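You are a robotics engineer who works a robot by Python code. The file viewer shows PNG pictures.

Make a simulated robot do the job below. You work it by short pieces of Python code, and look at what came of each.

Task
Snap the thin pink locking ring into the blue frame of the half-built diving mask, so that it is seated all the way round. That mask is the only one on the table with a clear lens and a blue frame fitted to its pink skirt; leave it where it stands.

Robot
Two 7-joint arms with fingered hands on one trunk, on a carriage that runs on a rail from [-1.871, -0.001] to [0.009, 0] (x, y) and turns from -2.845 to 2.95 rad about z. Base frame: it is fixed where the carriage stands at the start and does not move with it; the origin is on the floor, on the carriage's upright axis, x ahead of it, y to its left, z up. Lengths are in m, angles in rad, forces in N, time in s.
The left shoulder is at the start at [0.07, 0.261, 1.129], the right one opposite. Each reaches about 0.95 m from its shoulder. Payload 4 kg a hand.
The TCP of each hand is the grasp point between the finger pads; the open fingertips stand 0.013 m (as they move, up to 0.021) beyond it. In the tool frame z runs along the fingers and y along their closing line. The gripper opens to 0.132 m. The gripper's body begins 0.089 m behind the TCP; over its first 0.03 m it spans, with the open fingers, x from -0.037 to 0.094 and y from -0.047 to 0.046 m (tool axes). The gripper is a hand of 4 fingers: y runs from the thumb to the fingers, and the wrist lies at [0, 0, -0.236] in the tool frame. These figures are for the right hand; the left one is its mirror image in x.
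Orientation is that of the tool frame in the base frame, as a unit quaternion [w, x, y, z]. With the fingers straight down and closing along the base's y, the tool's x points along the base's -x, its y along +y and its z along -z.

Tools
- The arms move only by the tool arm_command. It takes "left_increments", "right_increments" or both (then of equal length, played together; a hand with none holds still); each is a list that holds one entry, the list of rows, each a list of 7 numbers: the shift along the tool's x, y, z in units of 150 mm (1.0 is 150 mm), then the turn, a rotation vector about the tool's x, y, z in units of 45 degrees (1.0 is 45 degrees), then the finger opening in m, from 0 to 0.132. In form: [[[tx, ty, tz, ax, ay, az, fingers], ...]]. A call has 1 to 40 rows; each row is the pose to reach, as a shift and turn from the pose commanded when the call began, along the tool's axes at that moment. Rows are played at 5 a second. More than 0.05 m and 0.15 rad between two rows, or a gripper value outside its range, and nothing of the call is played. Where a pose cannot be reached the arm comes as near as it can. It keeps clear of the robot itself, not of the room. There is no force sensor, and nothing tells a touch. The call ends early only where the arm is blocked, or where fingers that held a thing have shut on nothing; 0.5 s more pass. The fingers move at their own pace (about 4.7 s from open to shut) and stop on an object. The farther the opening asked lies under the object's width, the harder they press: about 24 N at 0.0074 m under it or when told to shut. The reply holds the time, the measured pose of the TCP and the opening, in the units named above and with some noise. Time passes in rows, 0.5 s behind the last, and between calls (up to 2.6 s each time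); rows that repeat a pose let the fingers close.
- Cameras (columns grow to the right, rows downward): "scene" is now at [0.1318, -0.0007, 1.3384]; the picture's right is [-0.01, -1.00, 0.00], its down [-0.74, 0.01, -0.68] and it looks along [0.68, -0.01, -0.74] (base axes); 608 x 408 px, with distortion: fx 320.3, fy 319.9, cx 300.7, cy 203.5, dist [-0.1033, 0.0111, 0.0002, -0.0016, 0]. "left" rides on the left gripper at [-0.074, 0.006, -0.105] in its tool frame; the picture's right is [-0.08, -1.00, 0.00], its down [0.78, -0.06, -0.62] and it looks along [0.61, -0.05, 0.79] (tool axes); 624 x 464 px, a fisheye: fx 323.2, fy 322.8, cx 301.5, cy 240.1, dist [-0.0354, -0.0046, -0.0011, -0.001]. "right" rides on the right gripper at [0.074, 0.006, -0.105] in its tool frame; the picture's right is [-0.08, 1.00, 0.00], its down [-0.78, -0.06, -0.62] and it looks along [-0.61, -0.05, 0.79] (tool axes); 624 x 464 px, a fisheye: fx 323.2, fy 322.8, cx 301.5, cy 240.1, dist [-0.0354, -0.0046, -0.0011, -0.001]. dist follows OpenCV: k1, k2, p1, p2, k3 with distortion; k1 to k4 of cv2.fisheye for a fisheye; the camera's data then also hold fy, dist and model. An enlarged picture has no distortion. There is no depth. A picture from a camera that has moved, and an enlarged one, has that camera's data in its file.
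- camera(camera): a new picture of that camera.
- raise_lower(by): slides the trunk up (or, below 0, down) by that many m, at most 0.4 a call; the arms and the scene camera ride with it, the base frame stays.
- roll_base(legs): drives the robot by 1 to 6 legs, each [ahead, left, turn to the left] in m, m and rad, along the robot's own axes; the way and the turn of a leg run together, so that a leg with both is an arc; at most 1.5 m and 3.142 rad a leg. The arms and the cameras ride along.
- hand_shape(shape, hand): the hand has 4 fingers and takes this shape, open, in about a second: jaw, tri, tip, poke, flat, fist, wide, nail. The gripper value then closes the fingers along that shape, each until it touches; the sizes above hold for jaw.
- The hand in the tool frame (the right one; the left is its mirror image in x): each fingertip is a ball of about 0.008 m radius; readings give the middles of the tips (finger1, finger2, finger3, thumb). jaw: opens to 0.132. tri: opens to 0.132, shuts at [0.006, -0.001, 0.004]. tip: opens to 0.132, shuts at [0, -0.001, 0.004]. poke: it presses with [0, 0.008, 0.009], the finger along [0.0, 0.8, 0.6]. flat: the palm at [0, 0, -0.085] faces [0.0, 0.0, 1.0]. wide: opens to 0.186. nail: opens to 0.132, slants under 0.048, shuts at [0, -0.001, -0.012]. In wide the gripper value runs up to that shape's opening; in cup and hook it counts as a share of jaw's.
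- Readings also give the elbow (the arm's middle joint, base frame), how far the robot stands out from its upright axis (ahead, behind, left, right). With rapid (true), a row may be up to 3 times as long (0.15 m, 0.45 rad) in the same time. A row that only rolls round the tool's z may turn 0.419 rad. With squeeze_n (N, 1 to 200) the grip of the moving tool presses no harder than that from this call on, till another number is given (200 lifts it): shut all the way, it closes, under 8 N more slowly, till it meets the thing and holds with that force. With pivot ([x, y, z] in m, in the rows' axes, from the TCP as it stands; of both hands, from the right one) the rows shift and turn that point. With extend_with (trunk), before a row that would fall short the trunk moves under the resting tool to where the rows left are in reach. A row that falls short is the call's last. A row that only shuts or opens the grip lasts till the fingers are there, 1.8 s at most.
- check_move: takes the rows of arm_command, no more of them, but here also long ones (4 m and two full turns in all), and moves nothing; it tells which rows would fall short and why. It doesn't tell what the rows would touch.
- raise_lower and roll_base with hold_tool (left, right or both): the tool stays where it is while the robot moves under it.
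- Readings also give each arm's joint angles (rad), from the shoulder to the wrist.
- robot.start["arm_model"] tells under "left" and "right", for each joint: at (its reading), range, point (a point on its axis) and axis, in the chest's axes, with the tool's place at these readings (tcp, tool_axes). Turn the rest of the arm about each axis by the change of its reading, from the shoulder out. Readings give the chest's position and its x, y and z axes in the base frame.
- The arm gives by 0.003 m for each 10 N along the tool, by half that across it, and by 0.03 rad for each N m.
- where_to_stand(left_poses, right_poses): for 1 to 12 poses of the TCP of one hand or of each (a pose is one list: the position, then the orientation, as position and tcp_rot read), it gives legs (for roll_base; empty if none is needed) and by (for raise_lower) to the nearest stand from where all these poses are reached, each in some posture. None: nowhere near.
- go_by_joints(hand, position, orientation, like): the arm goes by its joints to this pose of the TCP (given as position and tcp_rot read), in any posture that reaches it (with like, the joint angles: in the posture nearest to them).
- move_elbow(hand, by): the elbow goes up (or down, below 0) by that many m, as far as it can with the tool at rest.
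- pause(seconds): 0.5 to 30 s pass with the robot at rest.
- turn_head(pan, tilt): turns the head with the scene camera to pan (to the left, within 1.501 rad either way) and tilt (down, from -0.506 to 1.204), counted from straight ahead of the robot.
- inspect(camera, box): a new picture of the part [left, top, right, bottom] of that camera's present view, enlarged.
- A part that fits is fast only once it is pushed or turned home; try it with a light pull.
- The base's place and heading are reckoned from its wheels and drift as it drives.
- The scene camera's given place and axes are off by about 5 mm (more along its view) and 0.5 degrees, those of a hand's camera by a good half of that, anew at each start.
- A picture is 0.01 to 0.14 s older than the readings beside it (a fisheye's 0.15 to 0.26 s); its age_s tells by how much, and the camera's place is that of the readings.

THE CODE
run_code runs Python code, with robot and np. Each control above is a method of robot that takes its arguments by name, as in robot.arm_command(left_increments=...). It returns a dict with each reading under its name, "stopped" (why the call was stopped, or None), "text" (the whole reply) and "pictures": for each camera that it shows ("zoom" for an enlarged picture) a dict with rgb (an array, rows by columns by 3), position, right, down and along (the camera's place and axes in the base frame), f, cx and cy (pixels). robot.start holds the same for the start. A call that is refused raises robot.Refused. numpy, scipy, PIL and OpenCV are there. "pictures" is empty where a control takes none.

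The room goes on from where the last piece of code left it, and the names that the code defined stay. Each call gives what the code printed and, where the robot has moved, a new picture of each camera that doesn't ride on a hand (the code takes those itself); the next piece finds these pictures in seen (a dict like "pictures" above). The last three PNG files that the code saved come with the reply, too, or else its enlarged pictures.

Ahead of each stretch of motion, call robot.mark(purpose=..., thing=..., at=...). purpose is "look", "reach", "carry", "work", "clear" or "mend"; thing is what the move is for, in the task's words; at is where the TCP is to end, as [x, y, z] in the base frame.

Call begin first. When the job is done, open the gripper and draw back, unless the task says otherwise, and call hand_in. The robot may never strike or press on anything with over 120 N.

Request:
begin()

```text
The code runs in /workdir/runs/start0.
time_s: 0.0
left_position: [0.5695, 0.3908, 1.1172]
left_tcp_rot: [0.0, -0.001, 1.0, 0.0]
left_opening: 0.1318
left_shape: jaw
left_fingertips: [[-0.0231, 0.0743, 0.0052], [-0.0003, 0.0739, 0.0053], [0.0225, 0.0735, 0.0045], [0.0002, -0.0753, 0.0043]]
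left_joint angles: [1.88, 0.915, -1.412, 1.283, -1.496, 2.011, -1.169]
left_elbow: [0.3065, 0.5343, 1.2114]
right_position: [0.57, -0.2012, 1.0368]
right_tcp_rot: [0.0, 0.0, 1.0, -0.001]
right_opening: 0.1316
right_shape: jaw
right_fingertips: [[0.0229, 0.0735, 0.0054], [-0.0003, 0.0744, 0.005], [-0.0231, 0.0739, 0.0047], [0.0004, -0.075, 0.0045]]
right_joint angles: [1.546, 0.595, -1.112, 1.454, -1.648, 2.009, 2.407]
right_elbow: [0.3948, -0.4474, 1.1343]
trunk travel left (down, up): [-0.607, 0.333]
robot x, y, heading: [-0.0006, -0.0026, -0.005]
stands out: [0.674, 2.081, 0.608, 0.53]
chest position: [-0.0004, 0.0003, 1.1288]
chest axes: [[1.0, 0.0, 0.0], [0.0, 1.0, 0.0], [0.0, 0.0, 1.0]]
head pan, tilt: [-0.009, 0.826]
at 0 s; pictures: scene
```

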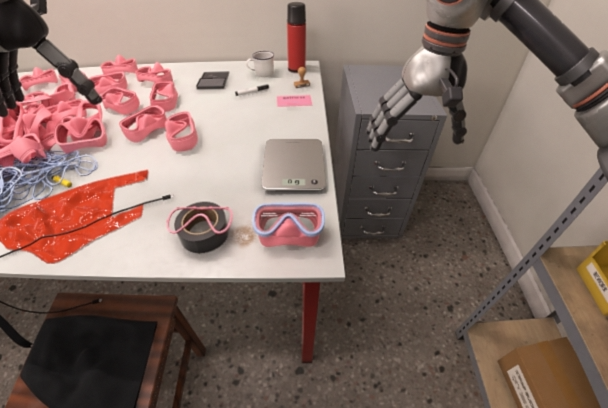

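```python
print(robot.start.keys())
print(robot.start['arm_model'])
from PIL import Image
r=robot.inspect(camera='scene',box=[160,170,340,280])
z=r['pictures']['zoom']; print({k:v for k,v in z.items() if k!='rgb'}, z['rgb'].shape)
Image.fromarray(z['rgb']).save('a.png')
r=robot.inspect(camera='scene',box=[240,190,340,260])
z1=r['pictures']['zoom']; print({k:v for k,v in z1.items() if k!='rgb'}, z1['rgb'].shape)
Image.fromarray(z1['rgb']).save('b.png')
r=robot.inspect(camera='scene',box=[155,190,255,260])
z2=r['pictures']['zoom']; print({k:v for k,v in z2.items() if k!='rgb'}, z2['rgb'].shape)
Image.fromarray(z2['rgb']).save('c.png')
print({k:v for k,v in robot.start['pictures']['scene'].items() if k!='rgb'})
```

```text
dict_keys(['stopped', 'text', 'time_s', 'left_position', 'left_tcp_rot', 'left_opening', 'left_shape', 'left_fingertips', 'left_joint angles', 'left_elbow', 'right_position', 'right_tcp_rot', 'right_opening', 'right_shape', 'right_fingertips', 'right_joint angles', 'right_elbow', 'trunk travel left (down, up)', 'robot x, y, heading', 'stands out', 'chest position', 'chest axes', 'head pan, tilt', 'pictures', 'arm_model'])
{'left': {'at': [1.87989, 0.9142, -1.41215, 1.28247, -1.49575, 2.00992, -1.16972], 'range': [[-1.15192, 2.96706], [-0.40143, 2.56563], [-2.56563, 2.56563], [0.03491, 2.51327], [-2.86234, 2.86234], [-2.00713, 2.00713], [-3.00197, 3.00197]], 'point': [[0.07, 0.1879, 0.0], [0.07, 0.261, 0.0], [0.135, 0.3495, 0.0208], [0.3085, 0.5372, 0.0814], [0.4079, 0.5291, 0.1284], [0.57, 0.3903, 0.224], [0.57, 0.3902, 0.169]], 'axis': [[0.0, -1.0, 0.0], [-0.3042, 0.0, 0.9526], [-0.5815, -0.792, -0.1857], [0.4196, -0.0965, -0.9026], [-0.8336, 0.3526, -0.4252], [0.3898, 0.9209, -0.0004], [0.0001, 0.0004, 1.0]], 'slides': [False, False, False, False, False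, False, False], 'tcp': [0.5699, 0.3902, -0.0124], 'tool_axes': [[-1.0, -0.0007, 0.0001], [-0.0007, 1.0, -0.0004], [-0.0001, -0.0004, -1.0]]}, 'right': {'at': [1.54636, 0.59568, -1.11265, 1.45456, -1.64811, 2.00922, 2.40751], 'range': [[-1.15192, 2.96706], [-0.40143, 2.56563], [-2.56563, 2.56563], [0.03491, 2.51327], [-2.86234, 2.86234], [-2.00713, 2.00713], [-3.00197, 3.00197]], 'point': [[0.07, -0.1879, 0.0], [0.07, -0.261, 0.0], [0.1625, -0.3238, -0.0023], [0.3944, -0.4468, 0.0059], [0.4824, -0.3959, 0.0486], [0.5706, -0.2015, 0.144], [0.5706, -0.2015, 0.089]], 'axis': [[0.0, -1.0, 0.0], [-0.0244, 0.0, -0.9997], [0.8275, -0.5611, -0.0202], [-0.2262, -0.3662, 0.9026], [0.6063, 0.6723, 0.4247], [-0.7426, 0.6697, 0.0], [0.0, 0.0001, -1.0]], 'slides': [False, False, False, False, False, False, False], 'tcp': [0.5706, -0.2015, -0.0923], 'tool_axes': [[-1.0, -0.0003, 0.0], [-0.0003, 1.0, 0.0001], [0.0, 0.0001, -1.0]]}}
{'position': array([ 1.3180e-01, -7.0000e-04,  1.3384e+00]), 'right': array([-0.0085, -1.    ,  0.    ]), 'down': array([-0.7354,  0.0063, -0.6776]), 'along': array([ 0.6776, -0.0058, -0.7354]), 'f': 1059.3, 'cx': 476.6, 'cy': 131.6, 'age_s': 0.078} (410, 608, 3)
{'position': array([ 1.3180e-01, -7.0000e-04,  1.3384e+00]), 'right': array([-0.0085, -1.    ,  0.    ]), 'down': array([-0.7354,  0.0063, -0.6776]), 'along': array([ 0.6776, -0.0058, -0.7354]), 'f': 1861.5, 'cx': 366.6, 'cy': 78.7, 'age_s': 0.078} (410, 608, 3)
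{'position': array([ 1.3180e-01, -7.0000e-04,  1.3384e+00]), 'right': array([-0.0085, -1.    ,  0.    ]), 'down': array([-0.7354,  0.0063, -0.6776]), 'along': array([ 0.6776, -0.0058, -0.7354]), 'f': 1828.9, 'cx': 860.2, 'cy': 78.9, 'age_s': 0.078} (410, 608, 3)
{'position': array([ 1.3180e-01, -7.0000e-04,  1.3384e+00]), 'right': array([-0.0085, -1.    ,  0.    ]), 'down': array([-0.7354,  0.0063, -0.6776]), 'along': array([ 0.6776, -0.0058, -0.7354]), 'f': 320.3, 'cx': 300.7, 'cy': 203.5, 'fy': 319.9, 'dist': array([-0.1033,  0.0111,  0.0002, -0.0016,  0.    ]), 'model': 'radial', 'age_s': 0.078}
at 0 s; pictures: a.png, b.png, c.png
```

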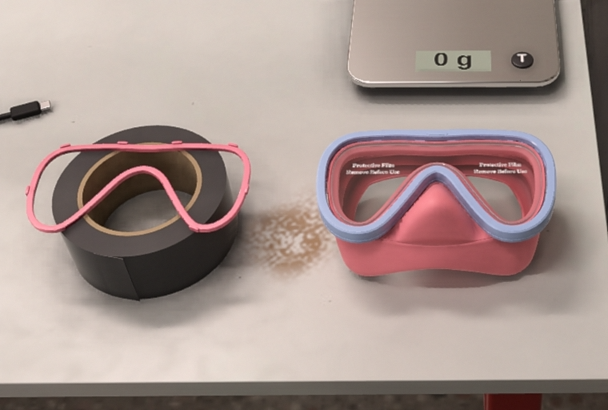

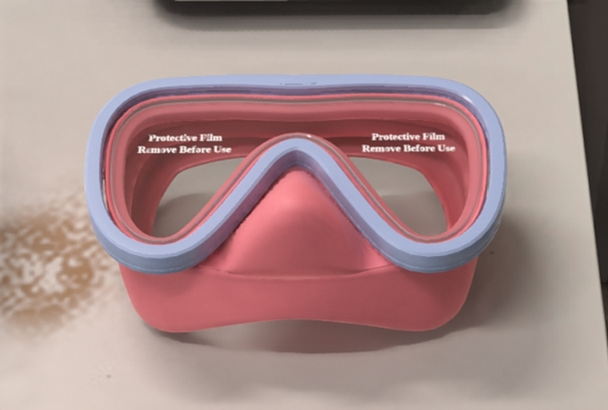

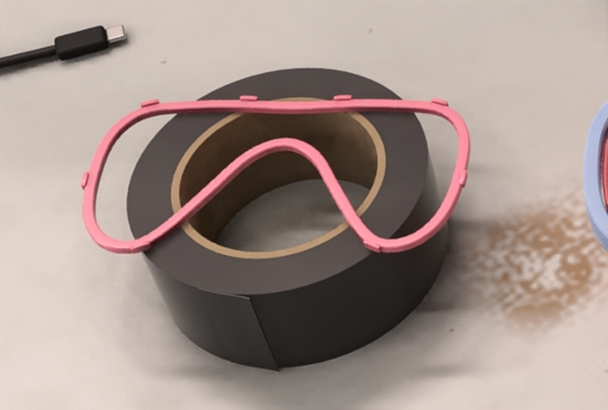

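```python
def info(p): return {k:(np.round(v,4).tolist() if isinstance(v,np.ndarray) else v) for k,v in p.items() if k!='rgb'}
L0=robot.camera(camera='left')['pictures']['left']; R0=robot.camera(camera='right')['pictures']['right']
print(info(L0)); print(info(R0))
Image.fromarray(L0['rgb']).save('a.png'); Image.fromarray(R0['rgb']).save('b.png')
```

```text
{'position': [0.6437, 0.3953, 1.2222], 'right': [0.0798, -0.9968, 0.0014], 'down': [-0.7856, -0.0621, 0.6156], 'along': [-0.6135, -0.0503, -0.7881], 'f': 323.2, 'cx': 301.5, 'cy': 240.1, 'fy': 322.8, 'dist': [-0.0354, -0.0046, -0.0011, -0.001], 'model': 'fisheye', 'age_s': 0.2}
{'position': [0.4972, -0.1954, 1.1425], 'right': [0.0765, 0.9971, 0.0019], 'down': [0.7838, -0.0614, 0.6181], 'along': [0.6164, -0.0458, -0.7861], 'f': 323.2, 'cx': 301.5, 'cy': 240.1, 'fy': 322.8, 'dist': [-0.0354, -0.0046, -0.0011, -0.001], 'model': 'fisheye', 'age_s': 0.188}
at 0 s; pictures: a.png, b.png
```

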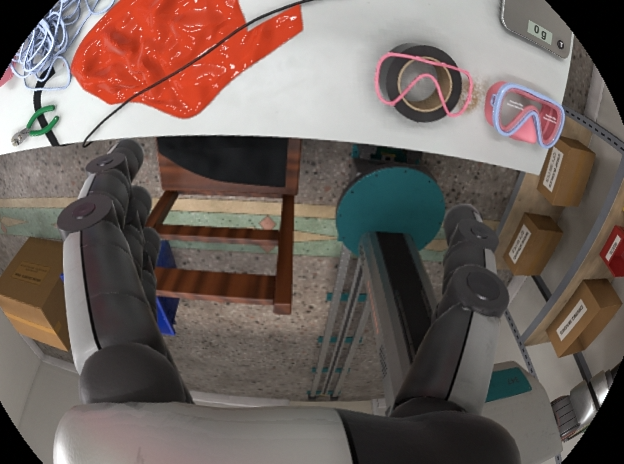

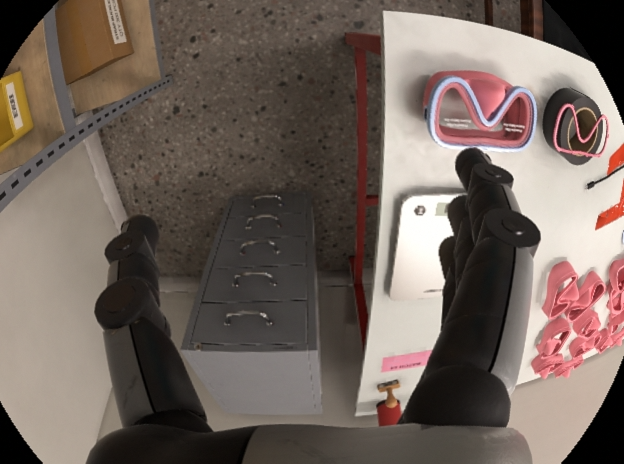

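```python
def insp(cam,box,fn=None):
    p=robot.inspect(camera=cam,box=box)['pictures']['zoom']
    if fn: Image.fromarray(p['rgb']).save(fn)
    return p
Lr=insp('left',[368,35,482,130],'a.png'); Lm=insp('left',[475,70,580,160],'b.png'); Rm=insp('right',[412,60,548,162],'c.png'); Rr=insp('right',[530,80,624,170])
Sm=z1; Sr=z2
for p in (Lr,Lm,Rm,Rr): print(info(p),p['rgb'].shape)
```

```text
{'position': [0.6437, 0.3953, 1.2222], 'right': [0.0798, -0.9968, 0.0014], 'down': [-0.7856, -0.0621, 0.6156], 'along': [-0.6135, -0.0503, -0.7881], 'f': 1099.7, 'cx': -240.9, 'cy': 1003.4, 'age_s': 0.2} (624, 624, 3)
{'position': [0.6437, 0.3953, 1.2222], 'right': [0.0798, -0.9968, 0.0014], 'down': [-0.7856, -0.0621, 0.6156], 'along': [-0.6135, -0.0503, -0.7881], 'f': 686.0, 'cx': -425.6, 'cy': 731.1, 'age_s': 0.2} (624, 624, 3)
{'position': [0.4972, -0.1954, 1.1425], 'right': [0.0765, 0.9971, 0.0019], 'down': [0.7838, -0.0614, 0.6181], 'along': [0.6164, -0.0458, -0.7861], 'f': 733.9, 'cx': -268.8, 'cy': 733.4, 'age_s': 0.188} (624, 624, 3)
{'position': [0.4972, -0.1954, 1.1425], 'right': [0.0765, 0.9971, 0.0019], 'down': [0.7838, -0.0614, 0.6181], 'along': [0.6164, -0.0458, -0.7861], 'f': 334.2, 'cx': -92.7, 'cy': 716.4, 'age_s': 0.188} (624, 624, 3)
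at 0 s; pictures: a.png, b.png, c.png
```

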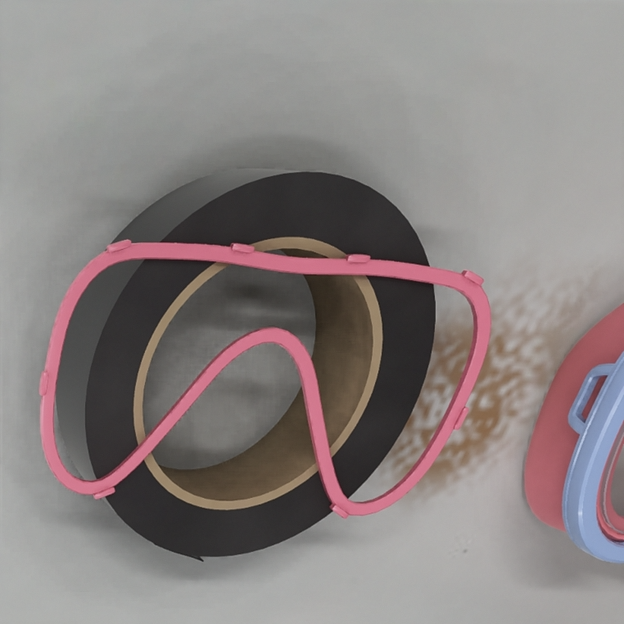

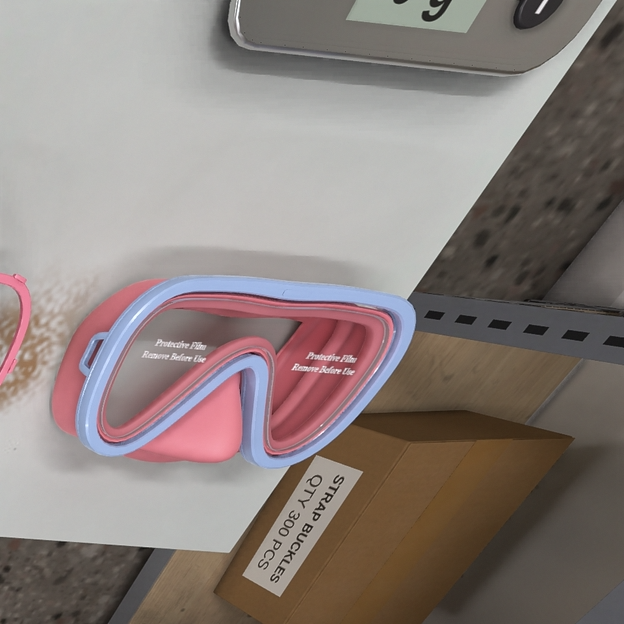

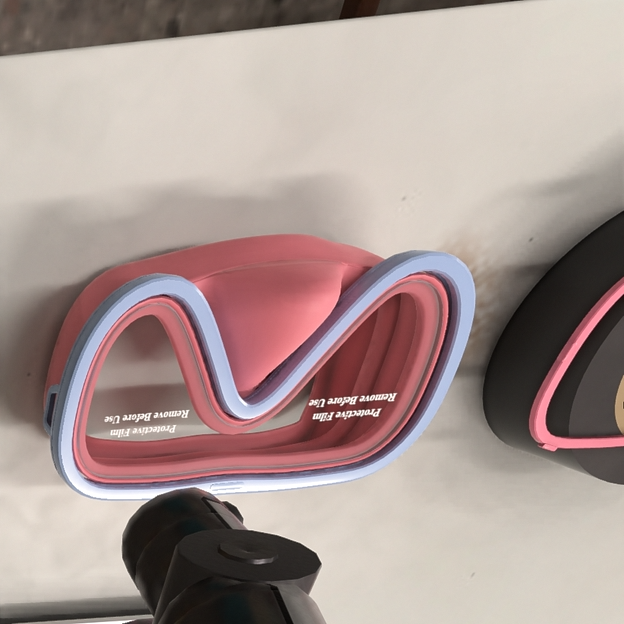

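```python
import cv2
from scipy.spatial.transform import Rotation as Rot
np.set_printoptions(precision=4,suppress=True,linewidth=160)
def ray(p,uv):
    u,v=uv
    if 'dist' in p:
        K=np.array([[p['f'],0,p['cx']],[0,p['fy'],p['cy']],[0,0,1.]])
        pt=np.array([[[u,v]]],float)
        x,y=(cv2.fisheye.undistortPoints(pt,K,np.array(p['dist'])) if p['model']=='fisheye' else cv2.undistortPoints(pt,K,np.array(p['dist'])))[0,0]
    else: x,y=(u-p['cx'])/p['f'],(v-p['cy'])/p['f']
    d=np.array(p['along'])+x*np.array(p['right'])+y*np.array(p['down'])
    return np.array(p['position']),d/np.linalg.norm(d)
def tri(*obs):
    A=np.zeros((3,3));b=np.zeros(3);rs=[ray(p,uv) for p,uv in obs]
    for o,d in rs:
        M=np.eye(3)-np.outer(d,d);A+=M;b+=M@o
    X=np.linalg.solve(A,b)
    return X,np.array([np.linalg.norm(np.cross(X-o,d)) for o,d in rs])
def onz(p,uv,z):
    o,d=ray(p,uv); return o+d*(z-o[2])/d[2]
def proj(p,X):
    X=np.atleast_2d(X)-np.array(p['position'])
    c=np.stack([X@np.array(p['right']),X@np.array(p['down']),X@np.array(p['along'])],1)
    if 'dist' in p:
        K=np.array([[p['f'],0,p['cx']],[0,p['fy'],p['cy']],[0,0,1.]])
        if p['model']=='fisheye': return cv2.fisheye.projectPoints(c[None].astype(float),np.zeros(3),np.zeros(3),K,np.array(p['dist']))[0][0]
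        return cv2.projectPoints(c,np.zeros(3),np.zeros(3),K,np.array(p['dist']))[0][:,0]
    return np.stack([p['cx']+p['f']*c[:,0]/c[:,2],p['cy']+p['f']*c[:,1]/c[:,2]],1)
ts=[(149,102),(248,98),(343,98),(440,102),(85,181),(464,180),(142,248),(372,247)]
tl=[(119,245),(242,247),(359,258),(474,276),(44,383),(462,417),(104,494),(339,511)]
for a,b in zip(ts,tl): print(*tri((Sr,a),(Lr,b)))
print('text')
print(*tri((Sm,(139,150)),(Lm,(143,355)),(Rm,(395,397))))
print(*tri((Sm,(231,150)),(Lm,(205,360)),(Rm,(310,403))))
print(*tri((Sm,(363,149)),(Lm,(293,367)),(Rm,(188,413))))
print(*tri((Sm,(455,148)),(Lm,(354,372)),(Rm,(105,419))))
print('frame')
print(*tri((Sm,(303,144)),(Lm,(254,358)),(Rm,(245,412))))
print(*tri((Sm,(298,82)),(Lm,(294,293)),(Rm,(227,487))))
def ortho(p,cx,cy,z,w=0.2,h=0.13,s=5000):
    # top view: image right = -y, image up = +x
    W,H=int(w*s),int(h*s)
    uu,vv=np.meshgrid(np.arange(W),np.arange(H))
    X=np.stack([cx-(vv-H/2)/s,cy-(uu-W/2)/s,np.full(uu.shape,z)],-1).reshape(-1,3)
    q=proj(p,X).reshape(H,W,2).astype(np.float32)
    return cv2.remap(p['rgb'],q[...,0],q[...,1],cv2.INTER_CUBIC)
```

```text
[0.6262 0.2789 0.7928] [0.0022 0.0022]
[0.6285 0.2395 0.7927] [0.0026 0.0026]
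[0.6285 0.2011 0.7929] [0.003 0.003]
[0.6266 0.1618 0.7926] [0.0032 0.0032]
[0.5857 0.2934 0.7921] [0.0022 0.0022]
[0.5863 0.1463 0.7924] [0.0035 0.0035]
[0.5525 0.263  0.7924] [0.002 0.002]
[0.5532 0.1764 0.7927] [0.003 0.003]
text
[0.5982 0.0827 0.8013] [0.0058 0.0029 0.0042]
[0.5983 0.0475 0.8009] [0.0058 0.0033 0.004 ]
[ 0.5989 -0.0033  0.8001] [0.0057 0.0035 0.0036]
[ 0.5991 -0.0387  0.7998] [0.0055 0.0038 0.0032]
frame
[0.6009 0.0206 0.8004] [0.0054 0.0034 0.0038]
[0.6321 0.0227 0.8027] [0.006  0.0028 0.0044]
at 0 s; pictures: none, as the robot has not moved
```

```python
a=np.vstack([ortho(Sr,0.59,0.22,0.793,h=0.11),ortho(Lr,0.59,0.22,0.793,h=0.11)])
b=np.vstack([ortho(Sm,0.595,0.022,0.803,h=0.11),ortho(Lm,0.595,0.022,0.803,h=0.11),ortho(Rm,0.595,0.022,0.803,h=0.11)])
Image.fromarray(a).save('a.png');Image.fromarray(b).save('b.png')
```

```text
at 0 s; pictures: a.png, b.png
```

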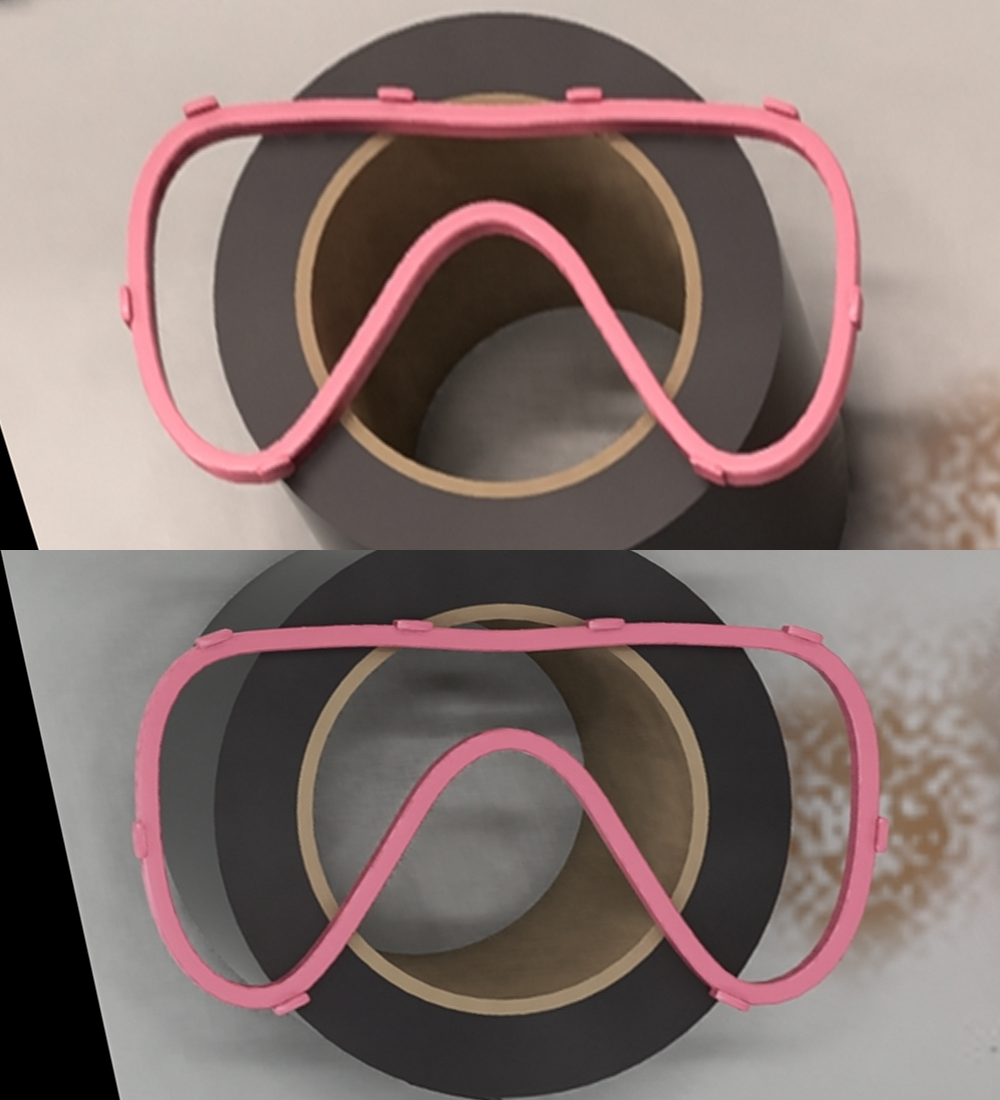

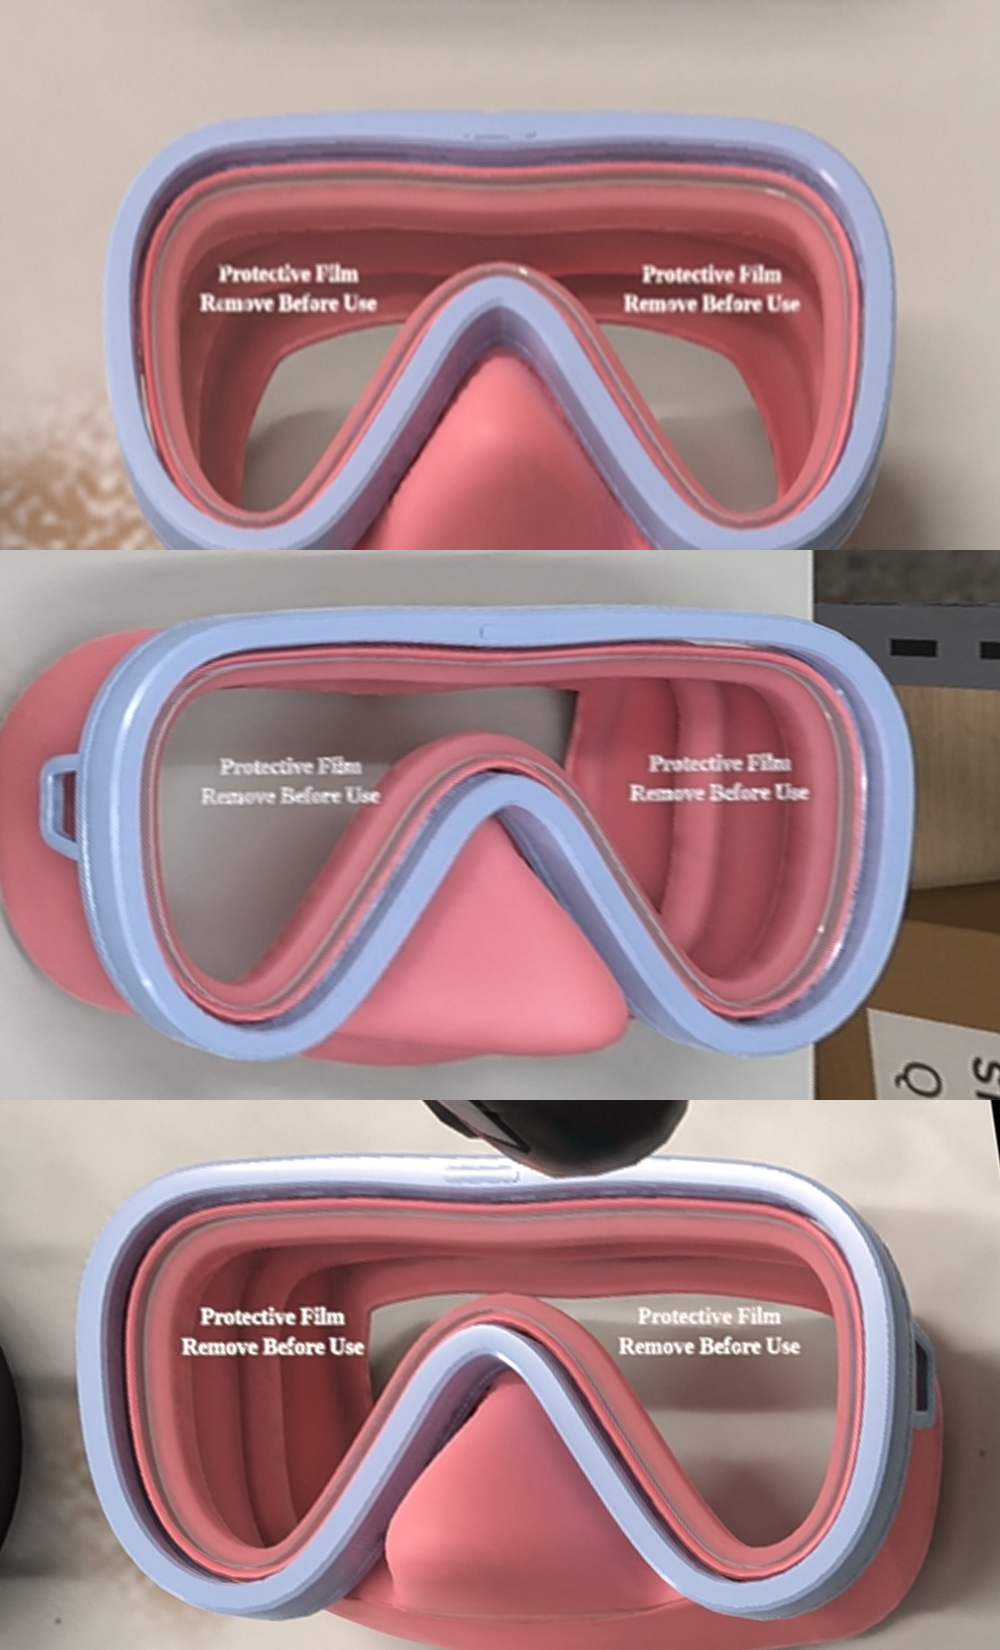

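```python
def up(p,k=2): return cv2.resize(p['rgb'],None,fx=k,fy=k,interpolation=cv2.INTER_CUBIC)
p1=insp('scene',[163,200,203,240]);p2=insp('scene',[200,200,240,240])
Image.fromarray(np.hstack([p1['rgb'],p2['rgb']])).save('a.png')
p3=insp('left',[372,48,412,88]);p4=insp('left',[440,55,480,95]);p5=insp('left',[372,75,412,115]);p6=insp('left',[435,85,475,125])
Image.fromarray(np.vstack([np.hstack([p3['rgb'],p4['rgb']]),np.hstack([p5['rgb'],p6['rgb']])])).save('b.png')
p7=insp('right',[548,125,584,161]);p8=insp('right',[548,95,584,131]);p9=insp('right',[495,110,540,155]);p10=insp('right',[495,80,540,125])
Image.fromarray(np.vstack([np.hstack([p7['rgb'],p8['rgb']]),np.hstack([p9['rgb'],p10['rgb']])])).save('c.png')
```

```text
at 0 s; pictures: a.png, b.png, c.png
```

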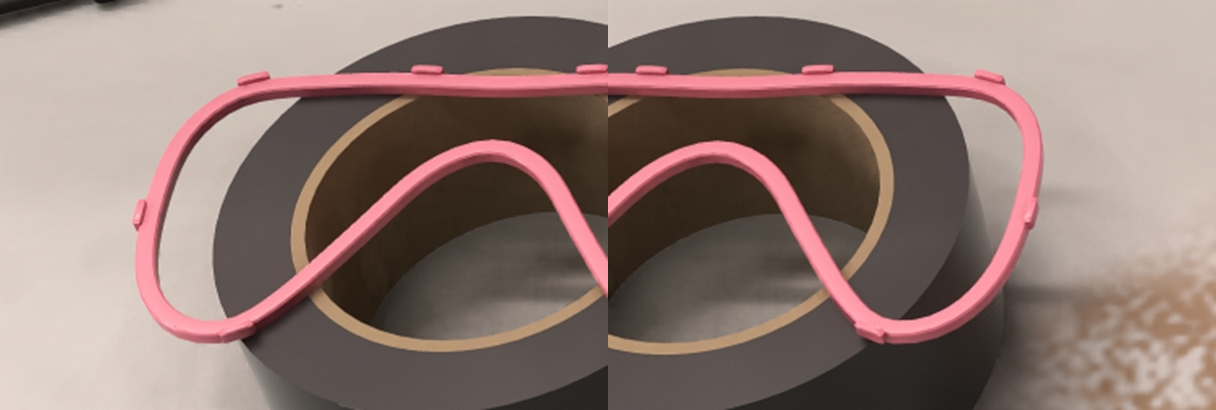

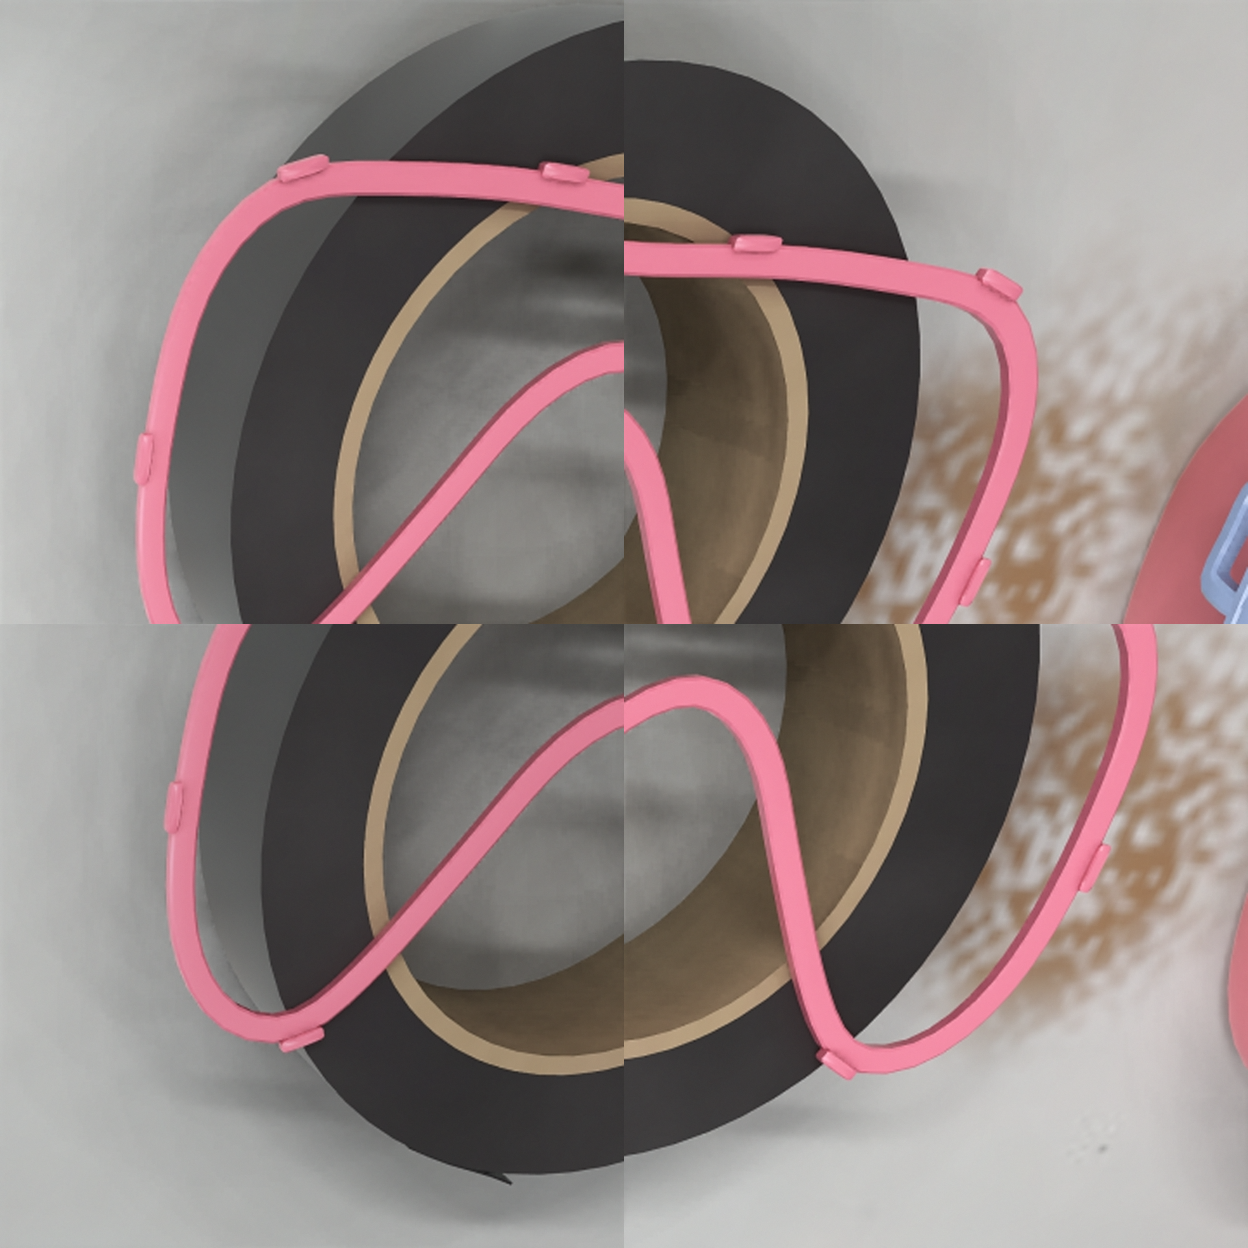

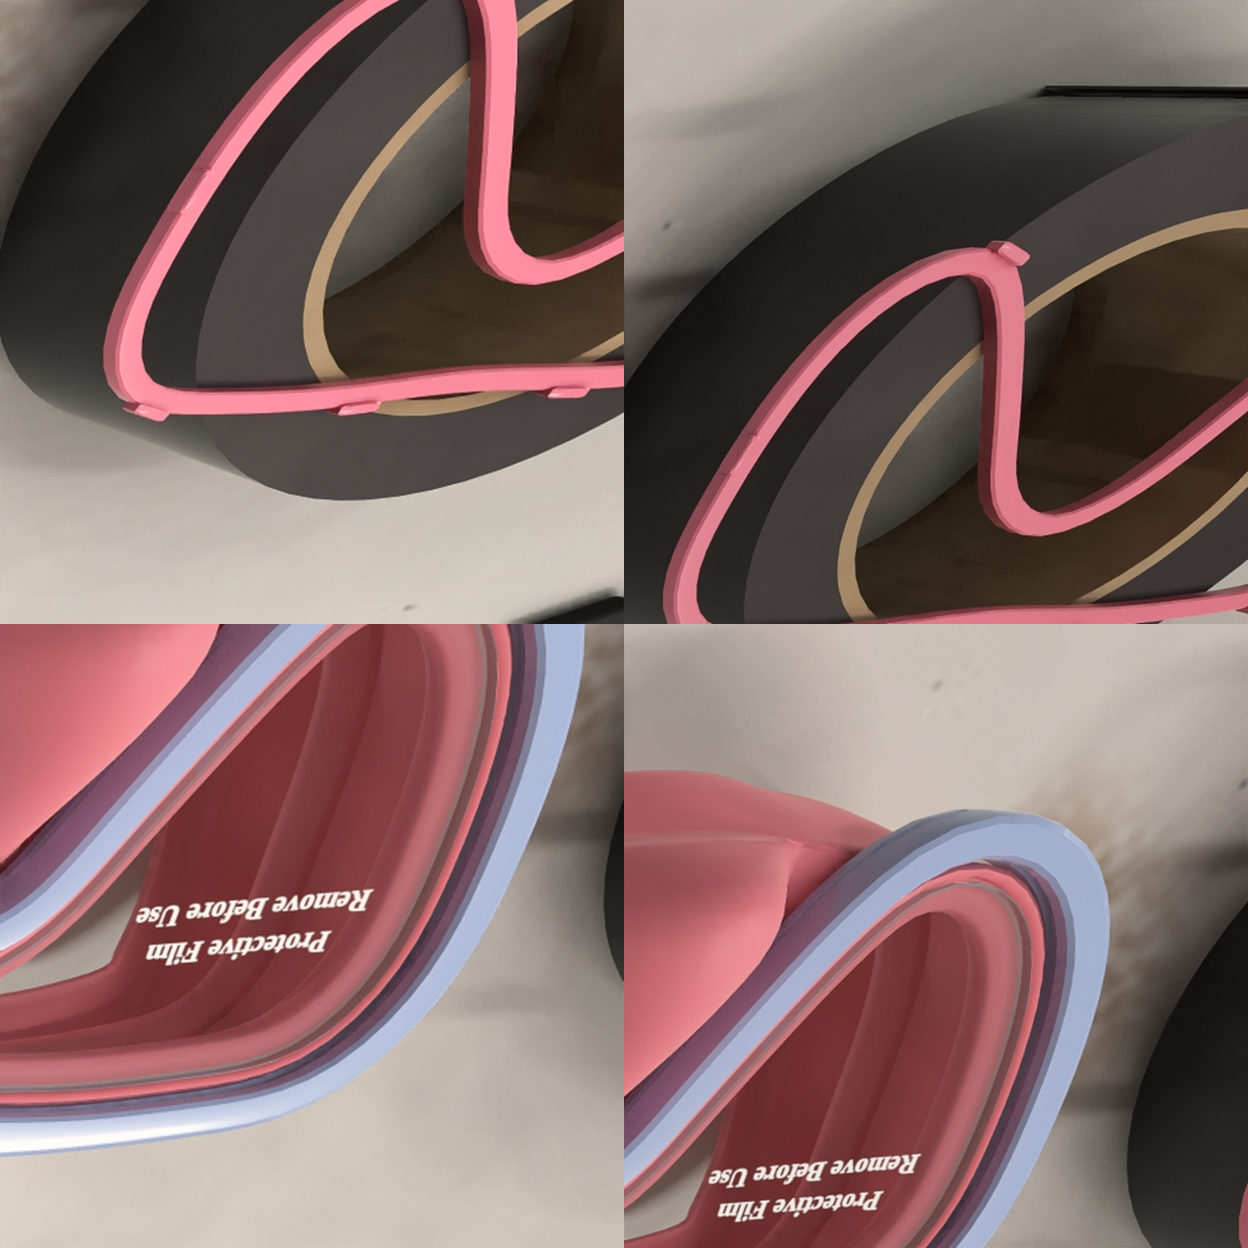

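```python
def q2R(q): return Rot.from_quat([q[1],q[2],q[3],q[0]])
RD=q2R([0,0,1,0])
def Rz(a): return Rot.from_rotvec([0,0,a])
cmd={'p':np.array([0.5698,0.3903,1.1168]),'R':Rz(0.0007)*RD,'g':0.132}
def rows_for(wps):
    out=[]
    for p,R,g in wps:
        t=cmd['R'].inv().apply(np.array(p)-cmd['p'])/0.15
        a=(cmd['R'].inv()*R).as_rotvec()/(np.pi/4)
        out.append([*map(float,t),*map(float,a),float(g)])
    return out
log=[]
def show(r):
    print('t',r['time_s'],'stopped',r['stopped'],'pos',r['left_position'],'rot',r['left_tcp_rot'],'open',r['left_opening'])
    print(' tips',r['left_fingertips'],' cmd',cmd['p'])
def play(wps,**kw):
    r=robot.arm_command(left_increments=[rows_for(wps)],**kw)
    cmd['p'],cmd['R'],cmd['g']=np.array(wps[-1][0],float),wps[-1][1],wps[-1][2]
    log.append((dict(cmd),r)); show(r); return r
def ease(n): 
    s=np.arange(1,n+1)/n; return 0.5-0.5*np.cos(np.pi*s)
def line(p,R=None,g=None,n=8,start=None):
    p0,R0_,g0=start if start else (cmd['p'],cmd['R'],cmd['g'])
    R=R0_ if R is None else R; g=g0 if g is None else g
    rv=(R*R0_.inv()).as_rotvec()
    return [(np.array(p0)+(np.array(p)-p0)*s,Rot.from_rotvec(rv*s)*R0_,g0+(g-g0)*s) for s in ease(n)]
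r=robot.check_move(left_increments=[rows_for([([0.594,0.22,0.86],RD,0.13),([0.594,0.22,0.79],RD,0.13),([0.594,0.22,0.85],RD,0.13),([0.596,0.022,0.85],RD,0.13),([0.596,0.022,0.80],RD,0.13),([0.556,0.022,0.80],RD,0.13),([0.63,0.022,0.80],RD,0.13)])])
print(r['text'])
# nose height from silhouettes
for z in (0.81,0.815,0.82,0.825): print(z,onz(Lm,(232,457),z),onz(Rm,(197,280),z),onz(Sm,(297,205),z))
S0=robot.start['pictures']['scene']
```

```text
every row is in reach
left fingertips at the last pose, as now bent (base frame): [[0.653, 0.096, 0.795], [0.63, 0.096, 0.795], [0.607, 0.096, 0.795], [0.63, -0.054, 0.796]]
0.81 [0.5546 0.0037 0.81  ] [ 0.5487 -0.0173  0.81  ] [0.5565 0.021  0.81  ]
0.815 [0.5557 0.0085 0.815 ] [ 0.5479 -0.02    0.815 ] [0.5525 0.0207 0.815 ]
0.82 [0.5568 0.0132 0.82  ] [ 0.5472 -0.0226  0.82  ] [0.5485 0.0205 0.82  ]
0.825 [0.5579 0.018  0.825 ] [ 0.5464 -0.0253  0.825 ] [0.5444 0.0203 0.825 ]
at 0 s; pictures: scene
```

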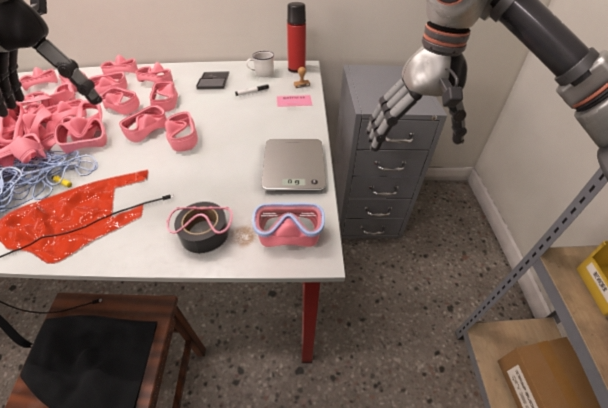

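```python
B_SmL=insp('scene',[248,198,296,246]);B_SmR=insp('scene',[282,198,330,246]);B_Sm=insp('scene',[248,195,330,250])
B_R1=insp('right',[420,110,465,155]);B_R2=insp('right',[420,70,465,115]);B_R3=insp('right',[460,105,505,150])
B_L1=insp('left',[488,82,528,122]);B_L2=insp('left',[528,95,568,135]);B_L3=insp('left',[488,105,528,145]);B_L4=insp('left',[525,112,565,152])
robot.mark(purpose='reach',thing='pink locking ring',at=[0.594,0.22,0.792])
r=robot.hand_shape(shape='wide',hand='left'); show(r); cmd['g']=0.186
r=play(line([0.594,0.222,0.86],RD,0.166,n=12))
L1=robot.camera(camera='left')['pictures']['left']; print(info(L1)); Image.fromarray(L1['rgb']).save('a.png')
print(r['text'])
```

```text
t 0.9 stopped None pos [0.5695, 0.3908, 1.1173] rot [0.0, -0.001, 1.0, 0.0] open 0.1845
 tips [[-0.0227, 0.1022, -0.0118], [0.0005, 0.1021, -0.0118], [0.0239, 0.1022, -0.0123], [0.0003, -0.1011, -0.0148]]  cmd [0.5698 0.3903 1.1168]
t 3.8 stopped None pos [0.5943, 0.2226, 0.8615] rot [0.0, -0.001, 1.0, 0.0] open 0.1654
 tips [[-0.0225, 0.0899, -0.0043], [-0.0002, 0.0905, -0.0046], [0.0228, 0.0888, -0.0046], [0.0006, -0.0914, -0.0068]]  cmd [0.594 0.222 0.86 ]
{'position': [0.6696, 0.228, 0.9667], 'right': [0.0772, -0.997, -0.0017], 'down': [-0.7846, -0.0618, 0.6169], 'along': [-0.6152, -0.0463, -0.787], 'f': 323.2, 'cx': 301.5, 'cy': 240.1, 'fy': 322.8, 'dist': [-0.0354, -0.0046, -0.0011, -0.001], 'model': 'fisheye', 'age_s': 0.193}
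time_s: 3.8
left_position: [0.5943, 0.2226, 0.8615]
left_tcp_rot: [0.0, -0.001, 1.0, 0.0]
left_opening: 0.1654
left_shape: wide
left_fingertips: [[-0.0225, 0.0899, -0.0043], [-0.0002, 0.0905, -0.0046], [0.0228, 0.0888, -0.0046], [0.0006, -0.0914, -0.0068]]
left_joint angles: [1.6, 0.684, -1.705, 1.443, -1.532, 1.459, -0.815]
left_elbow: [0.3776, 0.4729, 1.1345]
right_position: [0.5699, -0.2012, 1.0369]
right_tcp_rot: [0.0, 0.0, 1.0, -0.001]
right_opening: 0.1316
right_shape: jaw
right_fingertips: [[0.0229, 0.0735, 0.0054], [-0.0003, 0.0744, 0.005], [-0.0231, 0.0739, 0.0047], [0.0004, -0.075, 0.0045]]
right_joint angles: [1.55, 0.595, -1.112, 1.452, -1.648, 2.012, 2.407]
right_elbow: [0.3963, -0.4439, 1.1332]
left joints allow a turn about the tool's z of: [2.094, -3.84]
trunk travel left (down, up): [-0.607, 0.333]
robot x, y, heading: [-0.0006, -0.0026, -0.005]
stands out: [0.695, 2.081, 0.548, 0.53]
chest position: [0.0005, -0.0006, 1.128]
chest axes: [[1.0, 0.0, 0.0], [0.0, 1.0, 0.0], [0.0, 0.0, 1.0]]
head pan, tilt: [-0.009, 0.826]
at 4 s; pictures: scene, a.png
```

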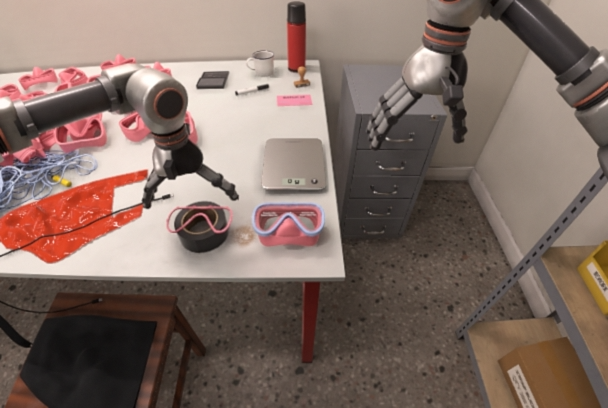

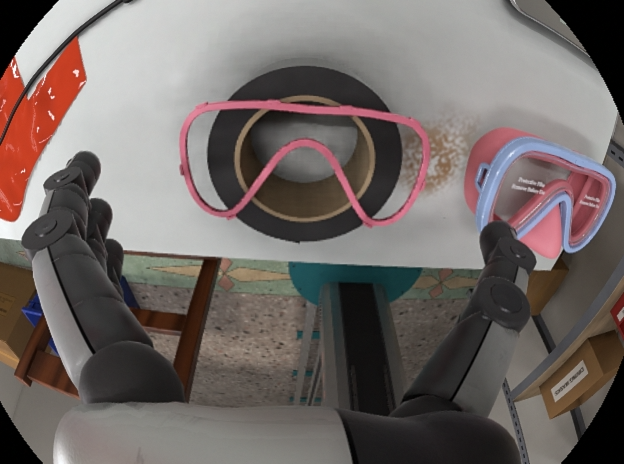

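```python
r1=r
S1h=insp('scene',[135,150,250,235],'a.png')
L1r=insp('left',[165,60,445,250],'b.png')
f1=insp('left',[30,135,130,235]);f2=insp('left',[460,205,545,290])
s1=insp('scene',[135,175,175,215]);s2=insp('scene',[205,170,245,210])
R1h=robot.camera(camera='right')['pictures']['right']
def tips_world(r):
    return np.array(r['left_position'])+q2R(r['left_tcp_rot']).apply(np.array(r['left_fingertips']))
def draw_balls(p,T,rad=0.008):
    im=p['rgb'].copy()
    for c in T:
        d=c-np.array(p['position']);D=np.linalg.norm(d);d/=D
        a=np.cross(d,[1,0,0]);a/=np.linalg.norm(a);b=np.cross(d,a)
        th=np.linspace(0,2*np.pi,60)
        q=proj(p,c+rad*(np.outer(np.cos(th),a)+np.outer(np.sin(th),b)))
        if np.abs(q).max()<1e4: cv2.polylines(im,[np.round(q).astype(np.int32)],True,(0,255,0),1)
    return im
T=tips_world(r1)
top=np.hstack([draw_balls(f1,T),draw_balls(f2,T)]);bot=np.hstack([draw_balls(s1,T),draw_balls(s2,T)])
bot=cv2.resize(bot,(1248,421))
Image.fromarray(np.vstack([top,bot])).save('c.png')
print(info(L1r),info(S1h))
```

```text
{'position': [0.6696, 0.228, 0.9667], 'right': [0.0772, -0.997, -0.0017], 'down': [-0.7846, -0.0618, 0.6169], 'along': [-0.6152, -0.0463, -0.787], 'f': 579.1, 'cx': 302.5, 'cy': 504.0, 'age_s': 0.193} {'position': [0.1318, -0.0007, 1.3365], 'right': [-0.0086, -1.0, 0.0], 'down': [-0.7353, 0.0063, -0.6777], 'along': [0.6776, -0.0058, -0.7354], 'f': 1495.8, 'cx': 820.9, 'cy': 258.1, 'age_s': 0.071}
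at 4 s; pictures: a.png, b.png, c.png
```

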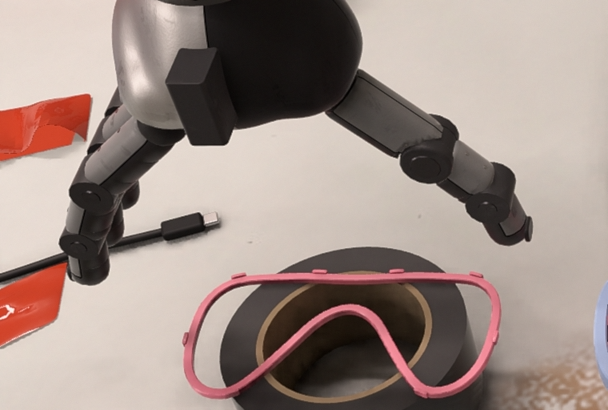

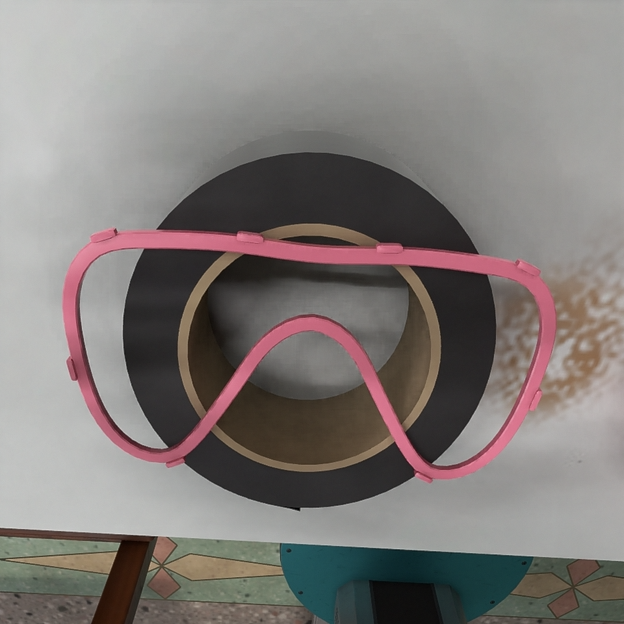

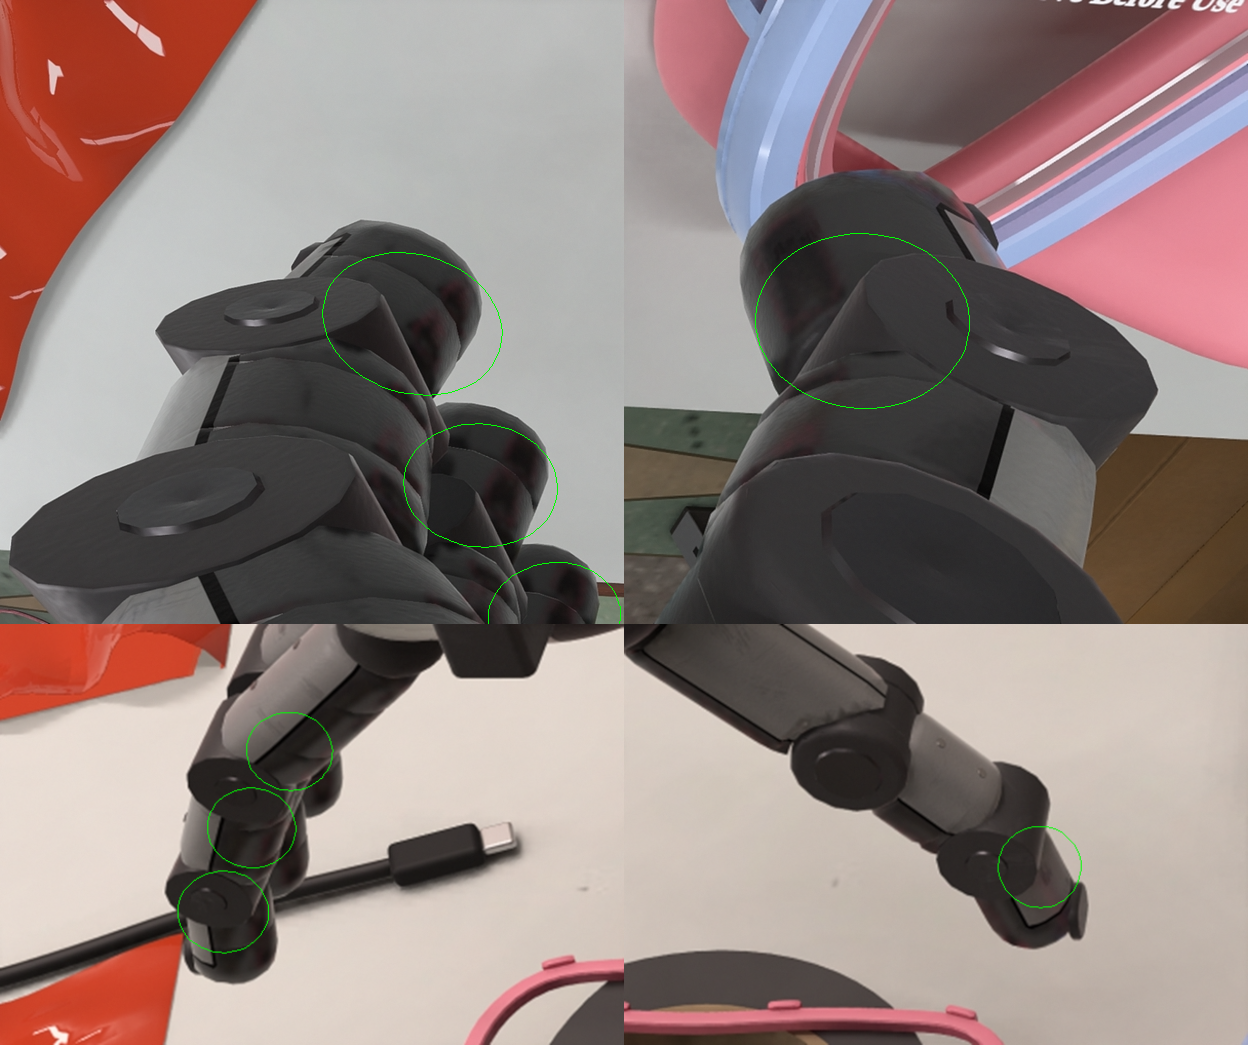

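```python
from scipy.optimize import least_squares
def corr(p,e):
    A=np.stack([p['right'],p['down'],p['along']],1).astype(float)
    U,_,Vt=np.linalg.svd(A);A=U@Vt
    q=dict(p);q['position']=np.array(p['position'])+A@e[:3]
    B=A@Rot.from_rotvec(e[3:6]).as_matrix()
    q['right'],q['down'],q['along']=B.T
    return q
L1m=insp('left',[505,160,615,230])
R1m=insp('right',[412,60,548,162]); 
Image.fromarray(L1m['rgb']).save('a.png')
Image.fromarray(R1h['rgb']).save('b.png')
Image.fromarray(ortho(L1r,0.59,0.22,0.793,h=0.11)).save('c.png')
t1=[(104,234),(250,236),(390,247),(528,267),(70,368),(537,399),(176,463),(423,477)]
for a,b in zip(t1,tl): print(*tri((L1r,a),(Lr,b)))
S1m=insp('scene',[240,190,340,260])
g=lambda p: cv2.cvtColor(p['rgb'],cv2.COLOR_RGB2GRAY).astype(np.float32)
print(cv2.phaseCorrelate(g(Sm),g(S1m)), cv2.phaseCorrelate(g(Rm),g(R1m)), info(R1m))
```

```text
[0.6272 0.2787 0.7994] [0.0006 0.0006]
[0.6298 0.2396 0.7996] [0.0006 0.0006]
[0.6301 0.2018 0.8008] [0.0006 0.0006]
[0.6287 0.1645 0.8038] [0.0006 0.0006]
[0.5879 0.2936 0.8012] [0.0004 0.0004]
[0.5896 0.1489 0.8032] [0.0006 0.0006]
[0.555  0.2635 0.8007] [0.0007 0.0007]
[0.5566 0.178  0.8022] [0.0006 0.0006]
((0.22946808920107742, -3.186475508227943), 0.6835863250732422) ((0.6273135482852581, 0.5083917255926735), 0.949917941796875) {'position': [0.4971, -0.1954, 1.1425], 'right': [0.0764, 0.9971, 0.0019], 'down': [0.7837, -0.0613, 0.6182], 'along': [0.6164, -0.0457, -0.7861], 'f': 733.9, 'cx': -268.8, 'cy': 733.4, 'age_s': 0.181}
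at 4 s; pictures: a.png, b.png, c.png
```

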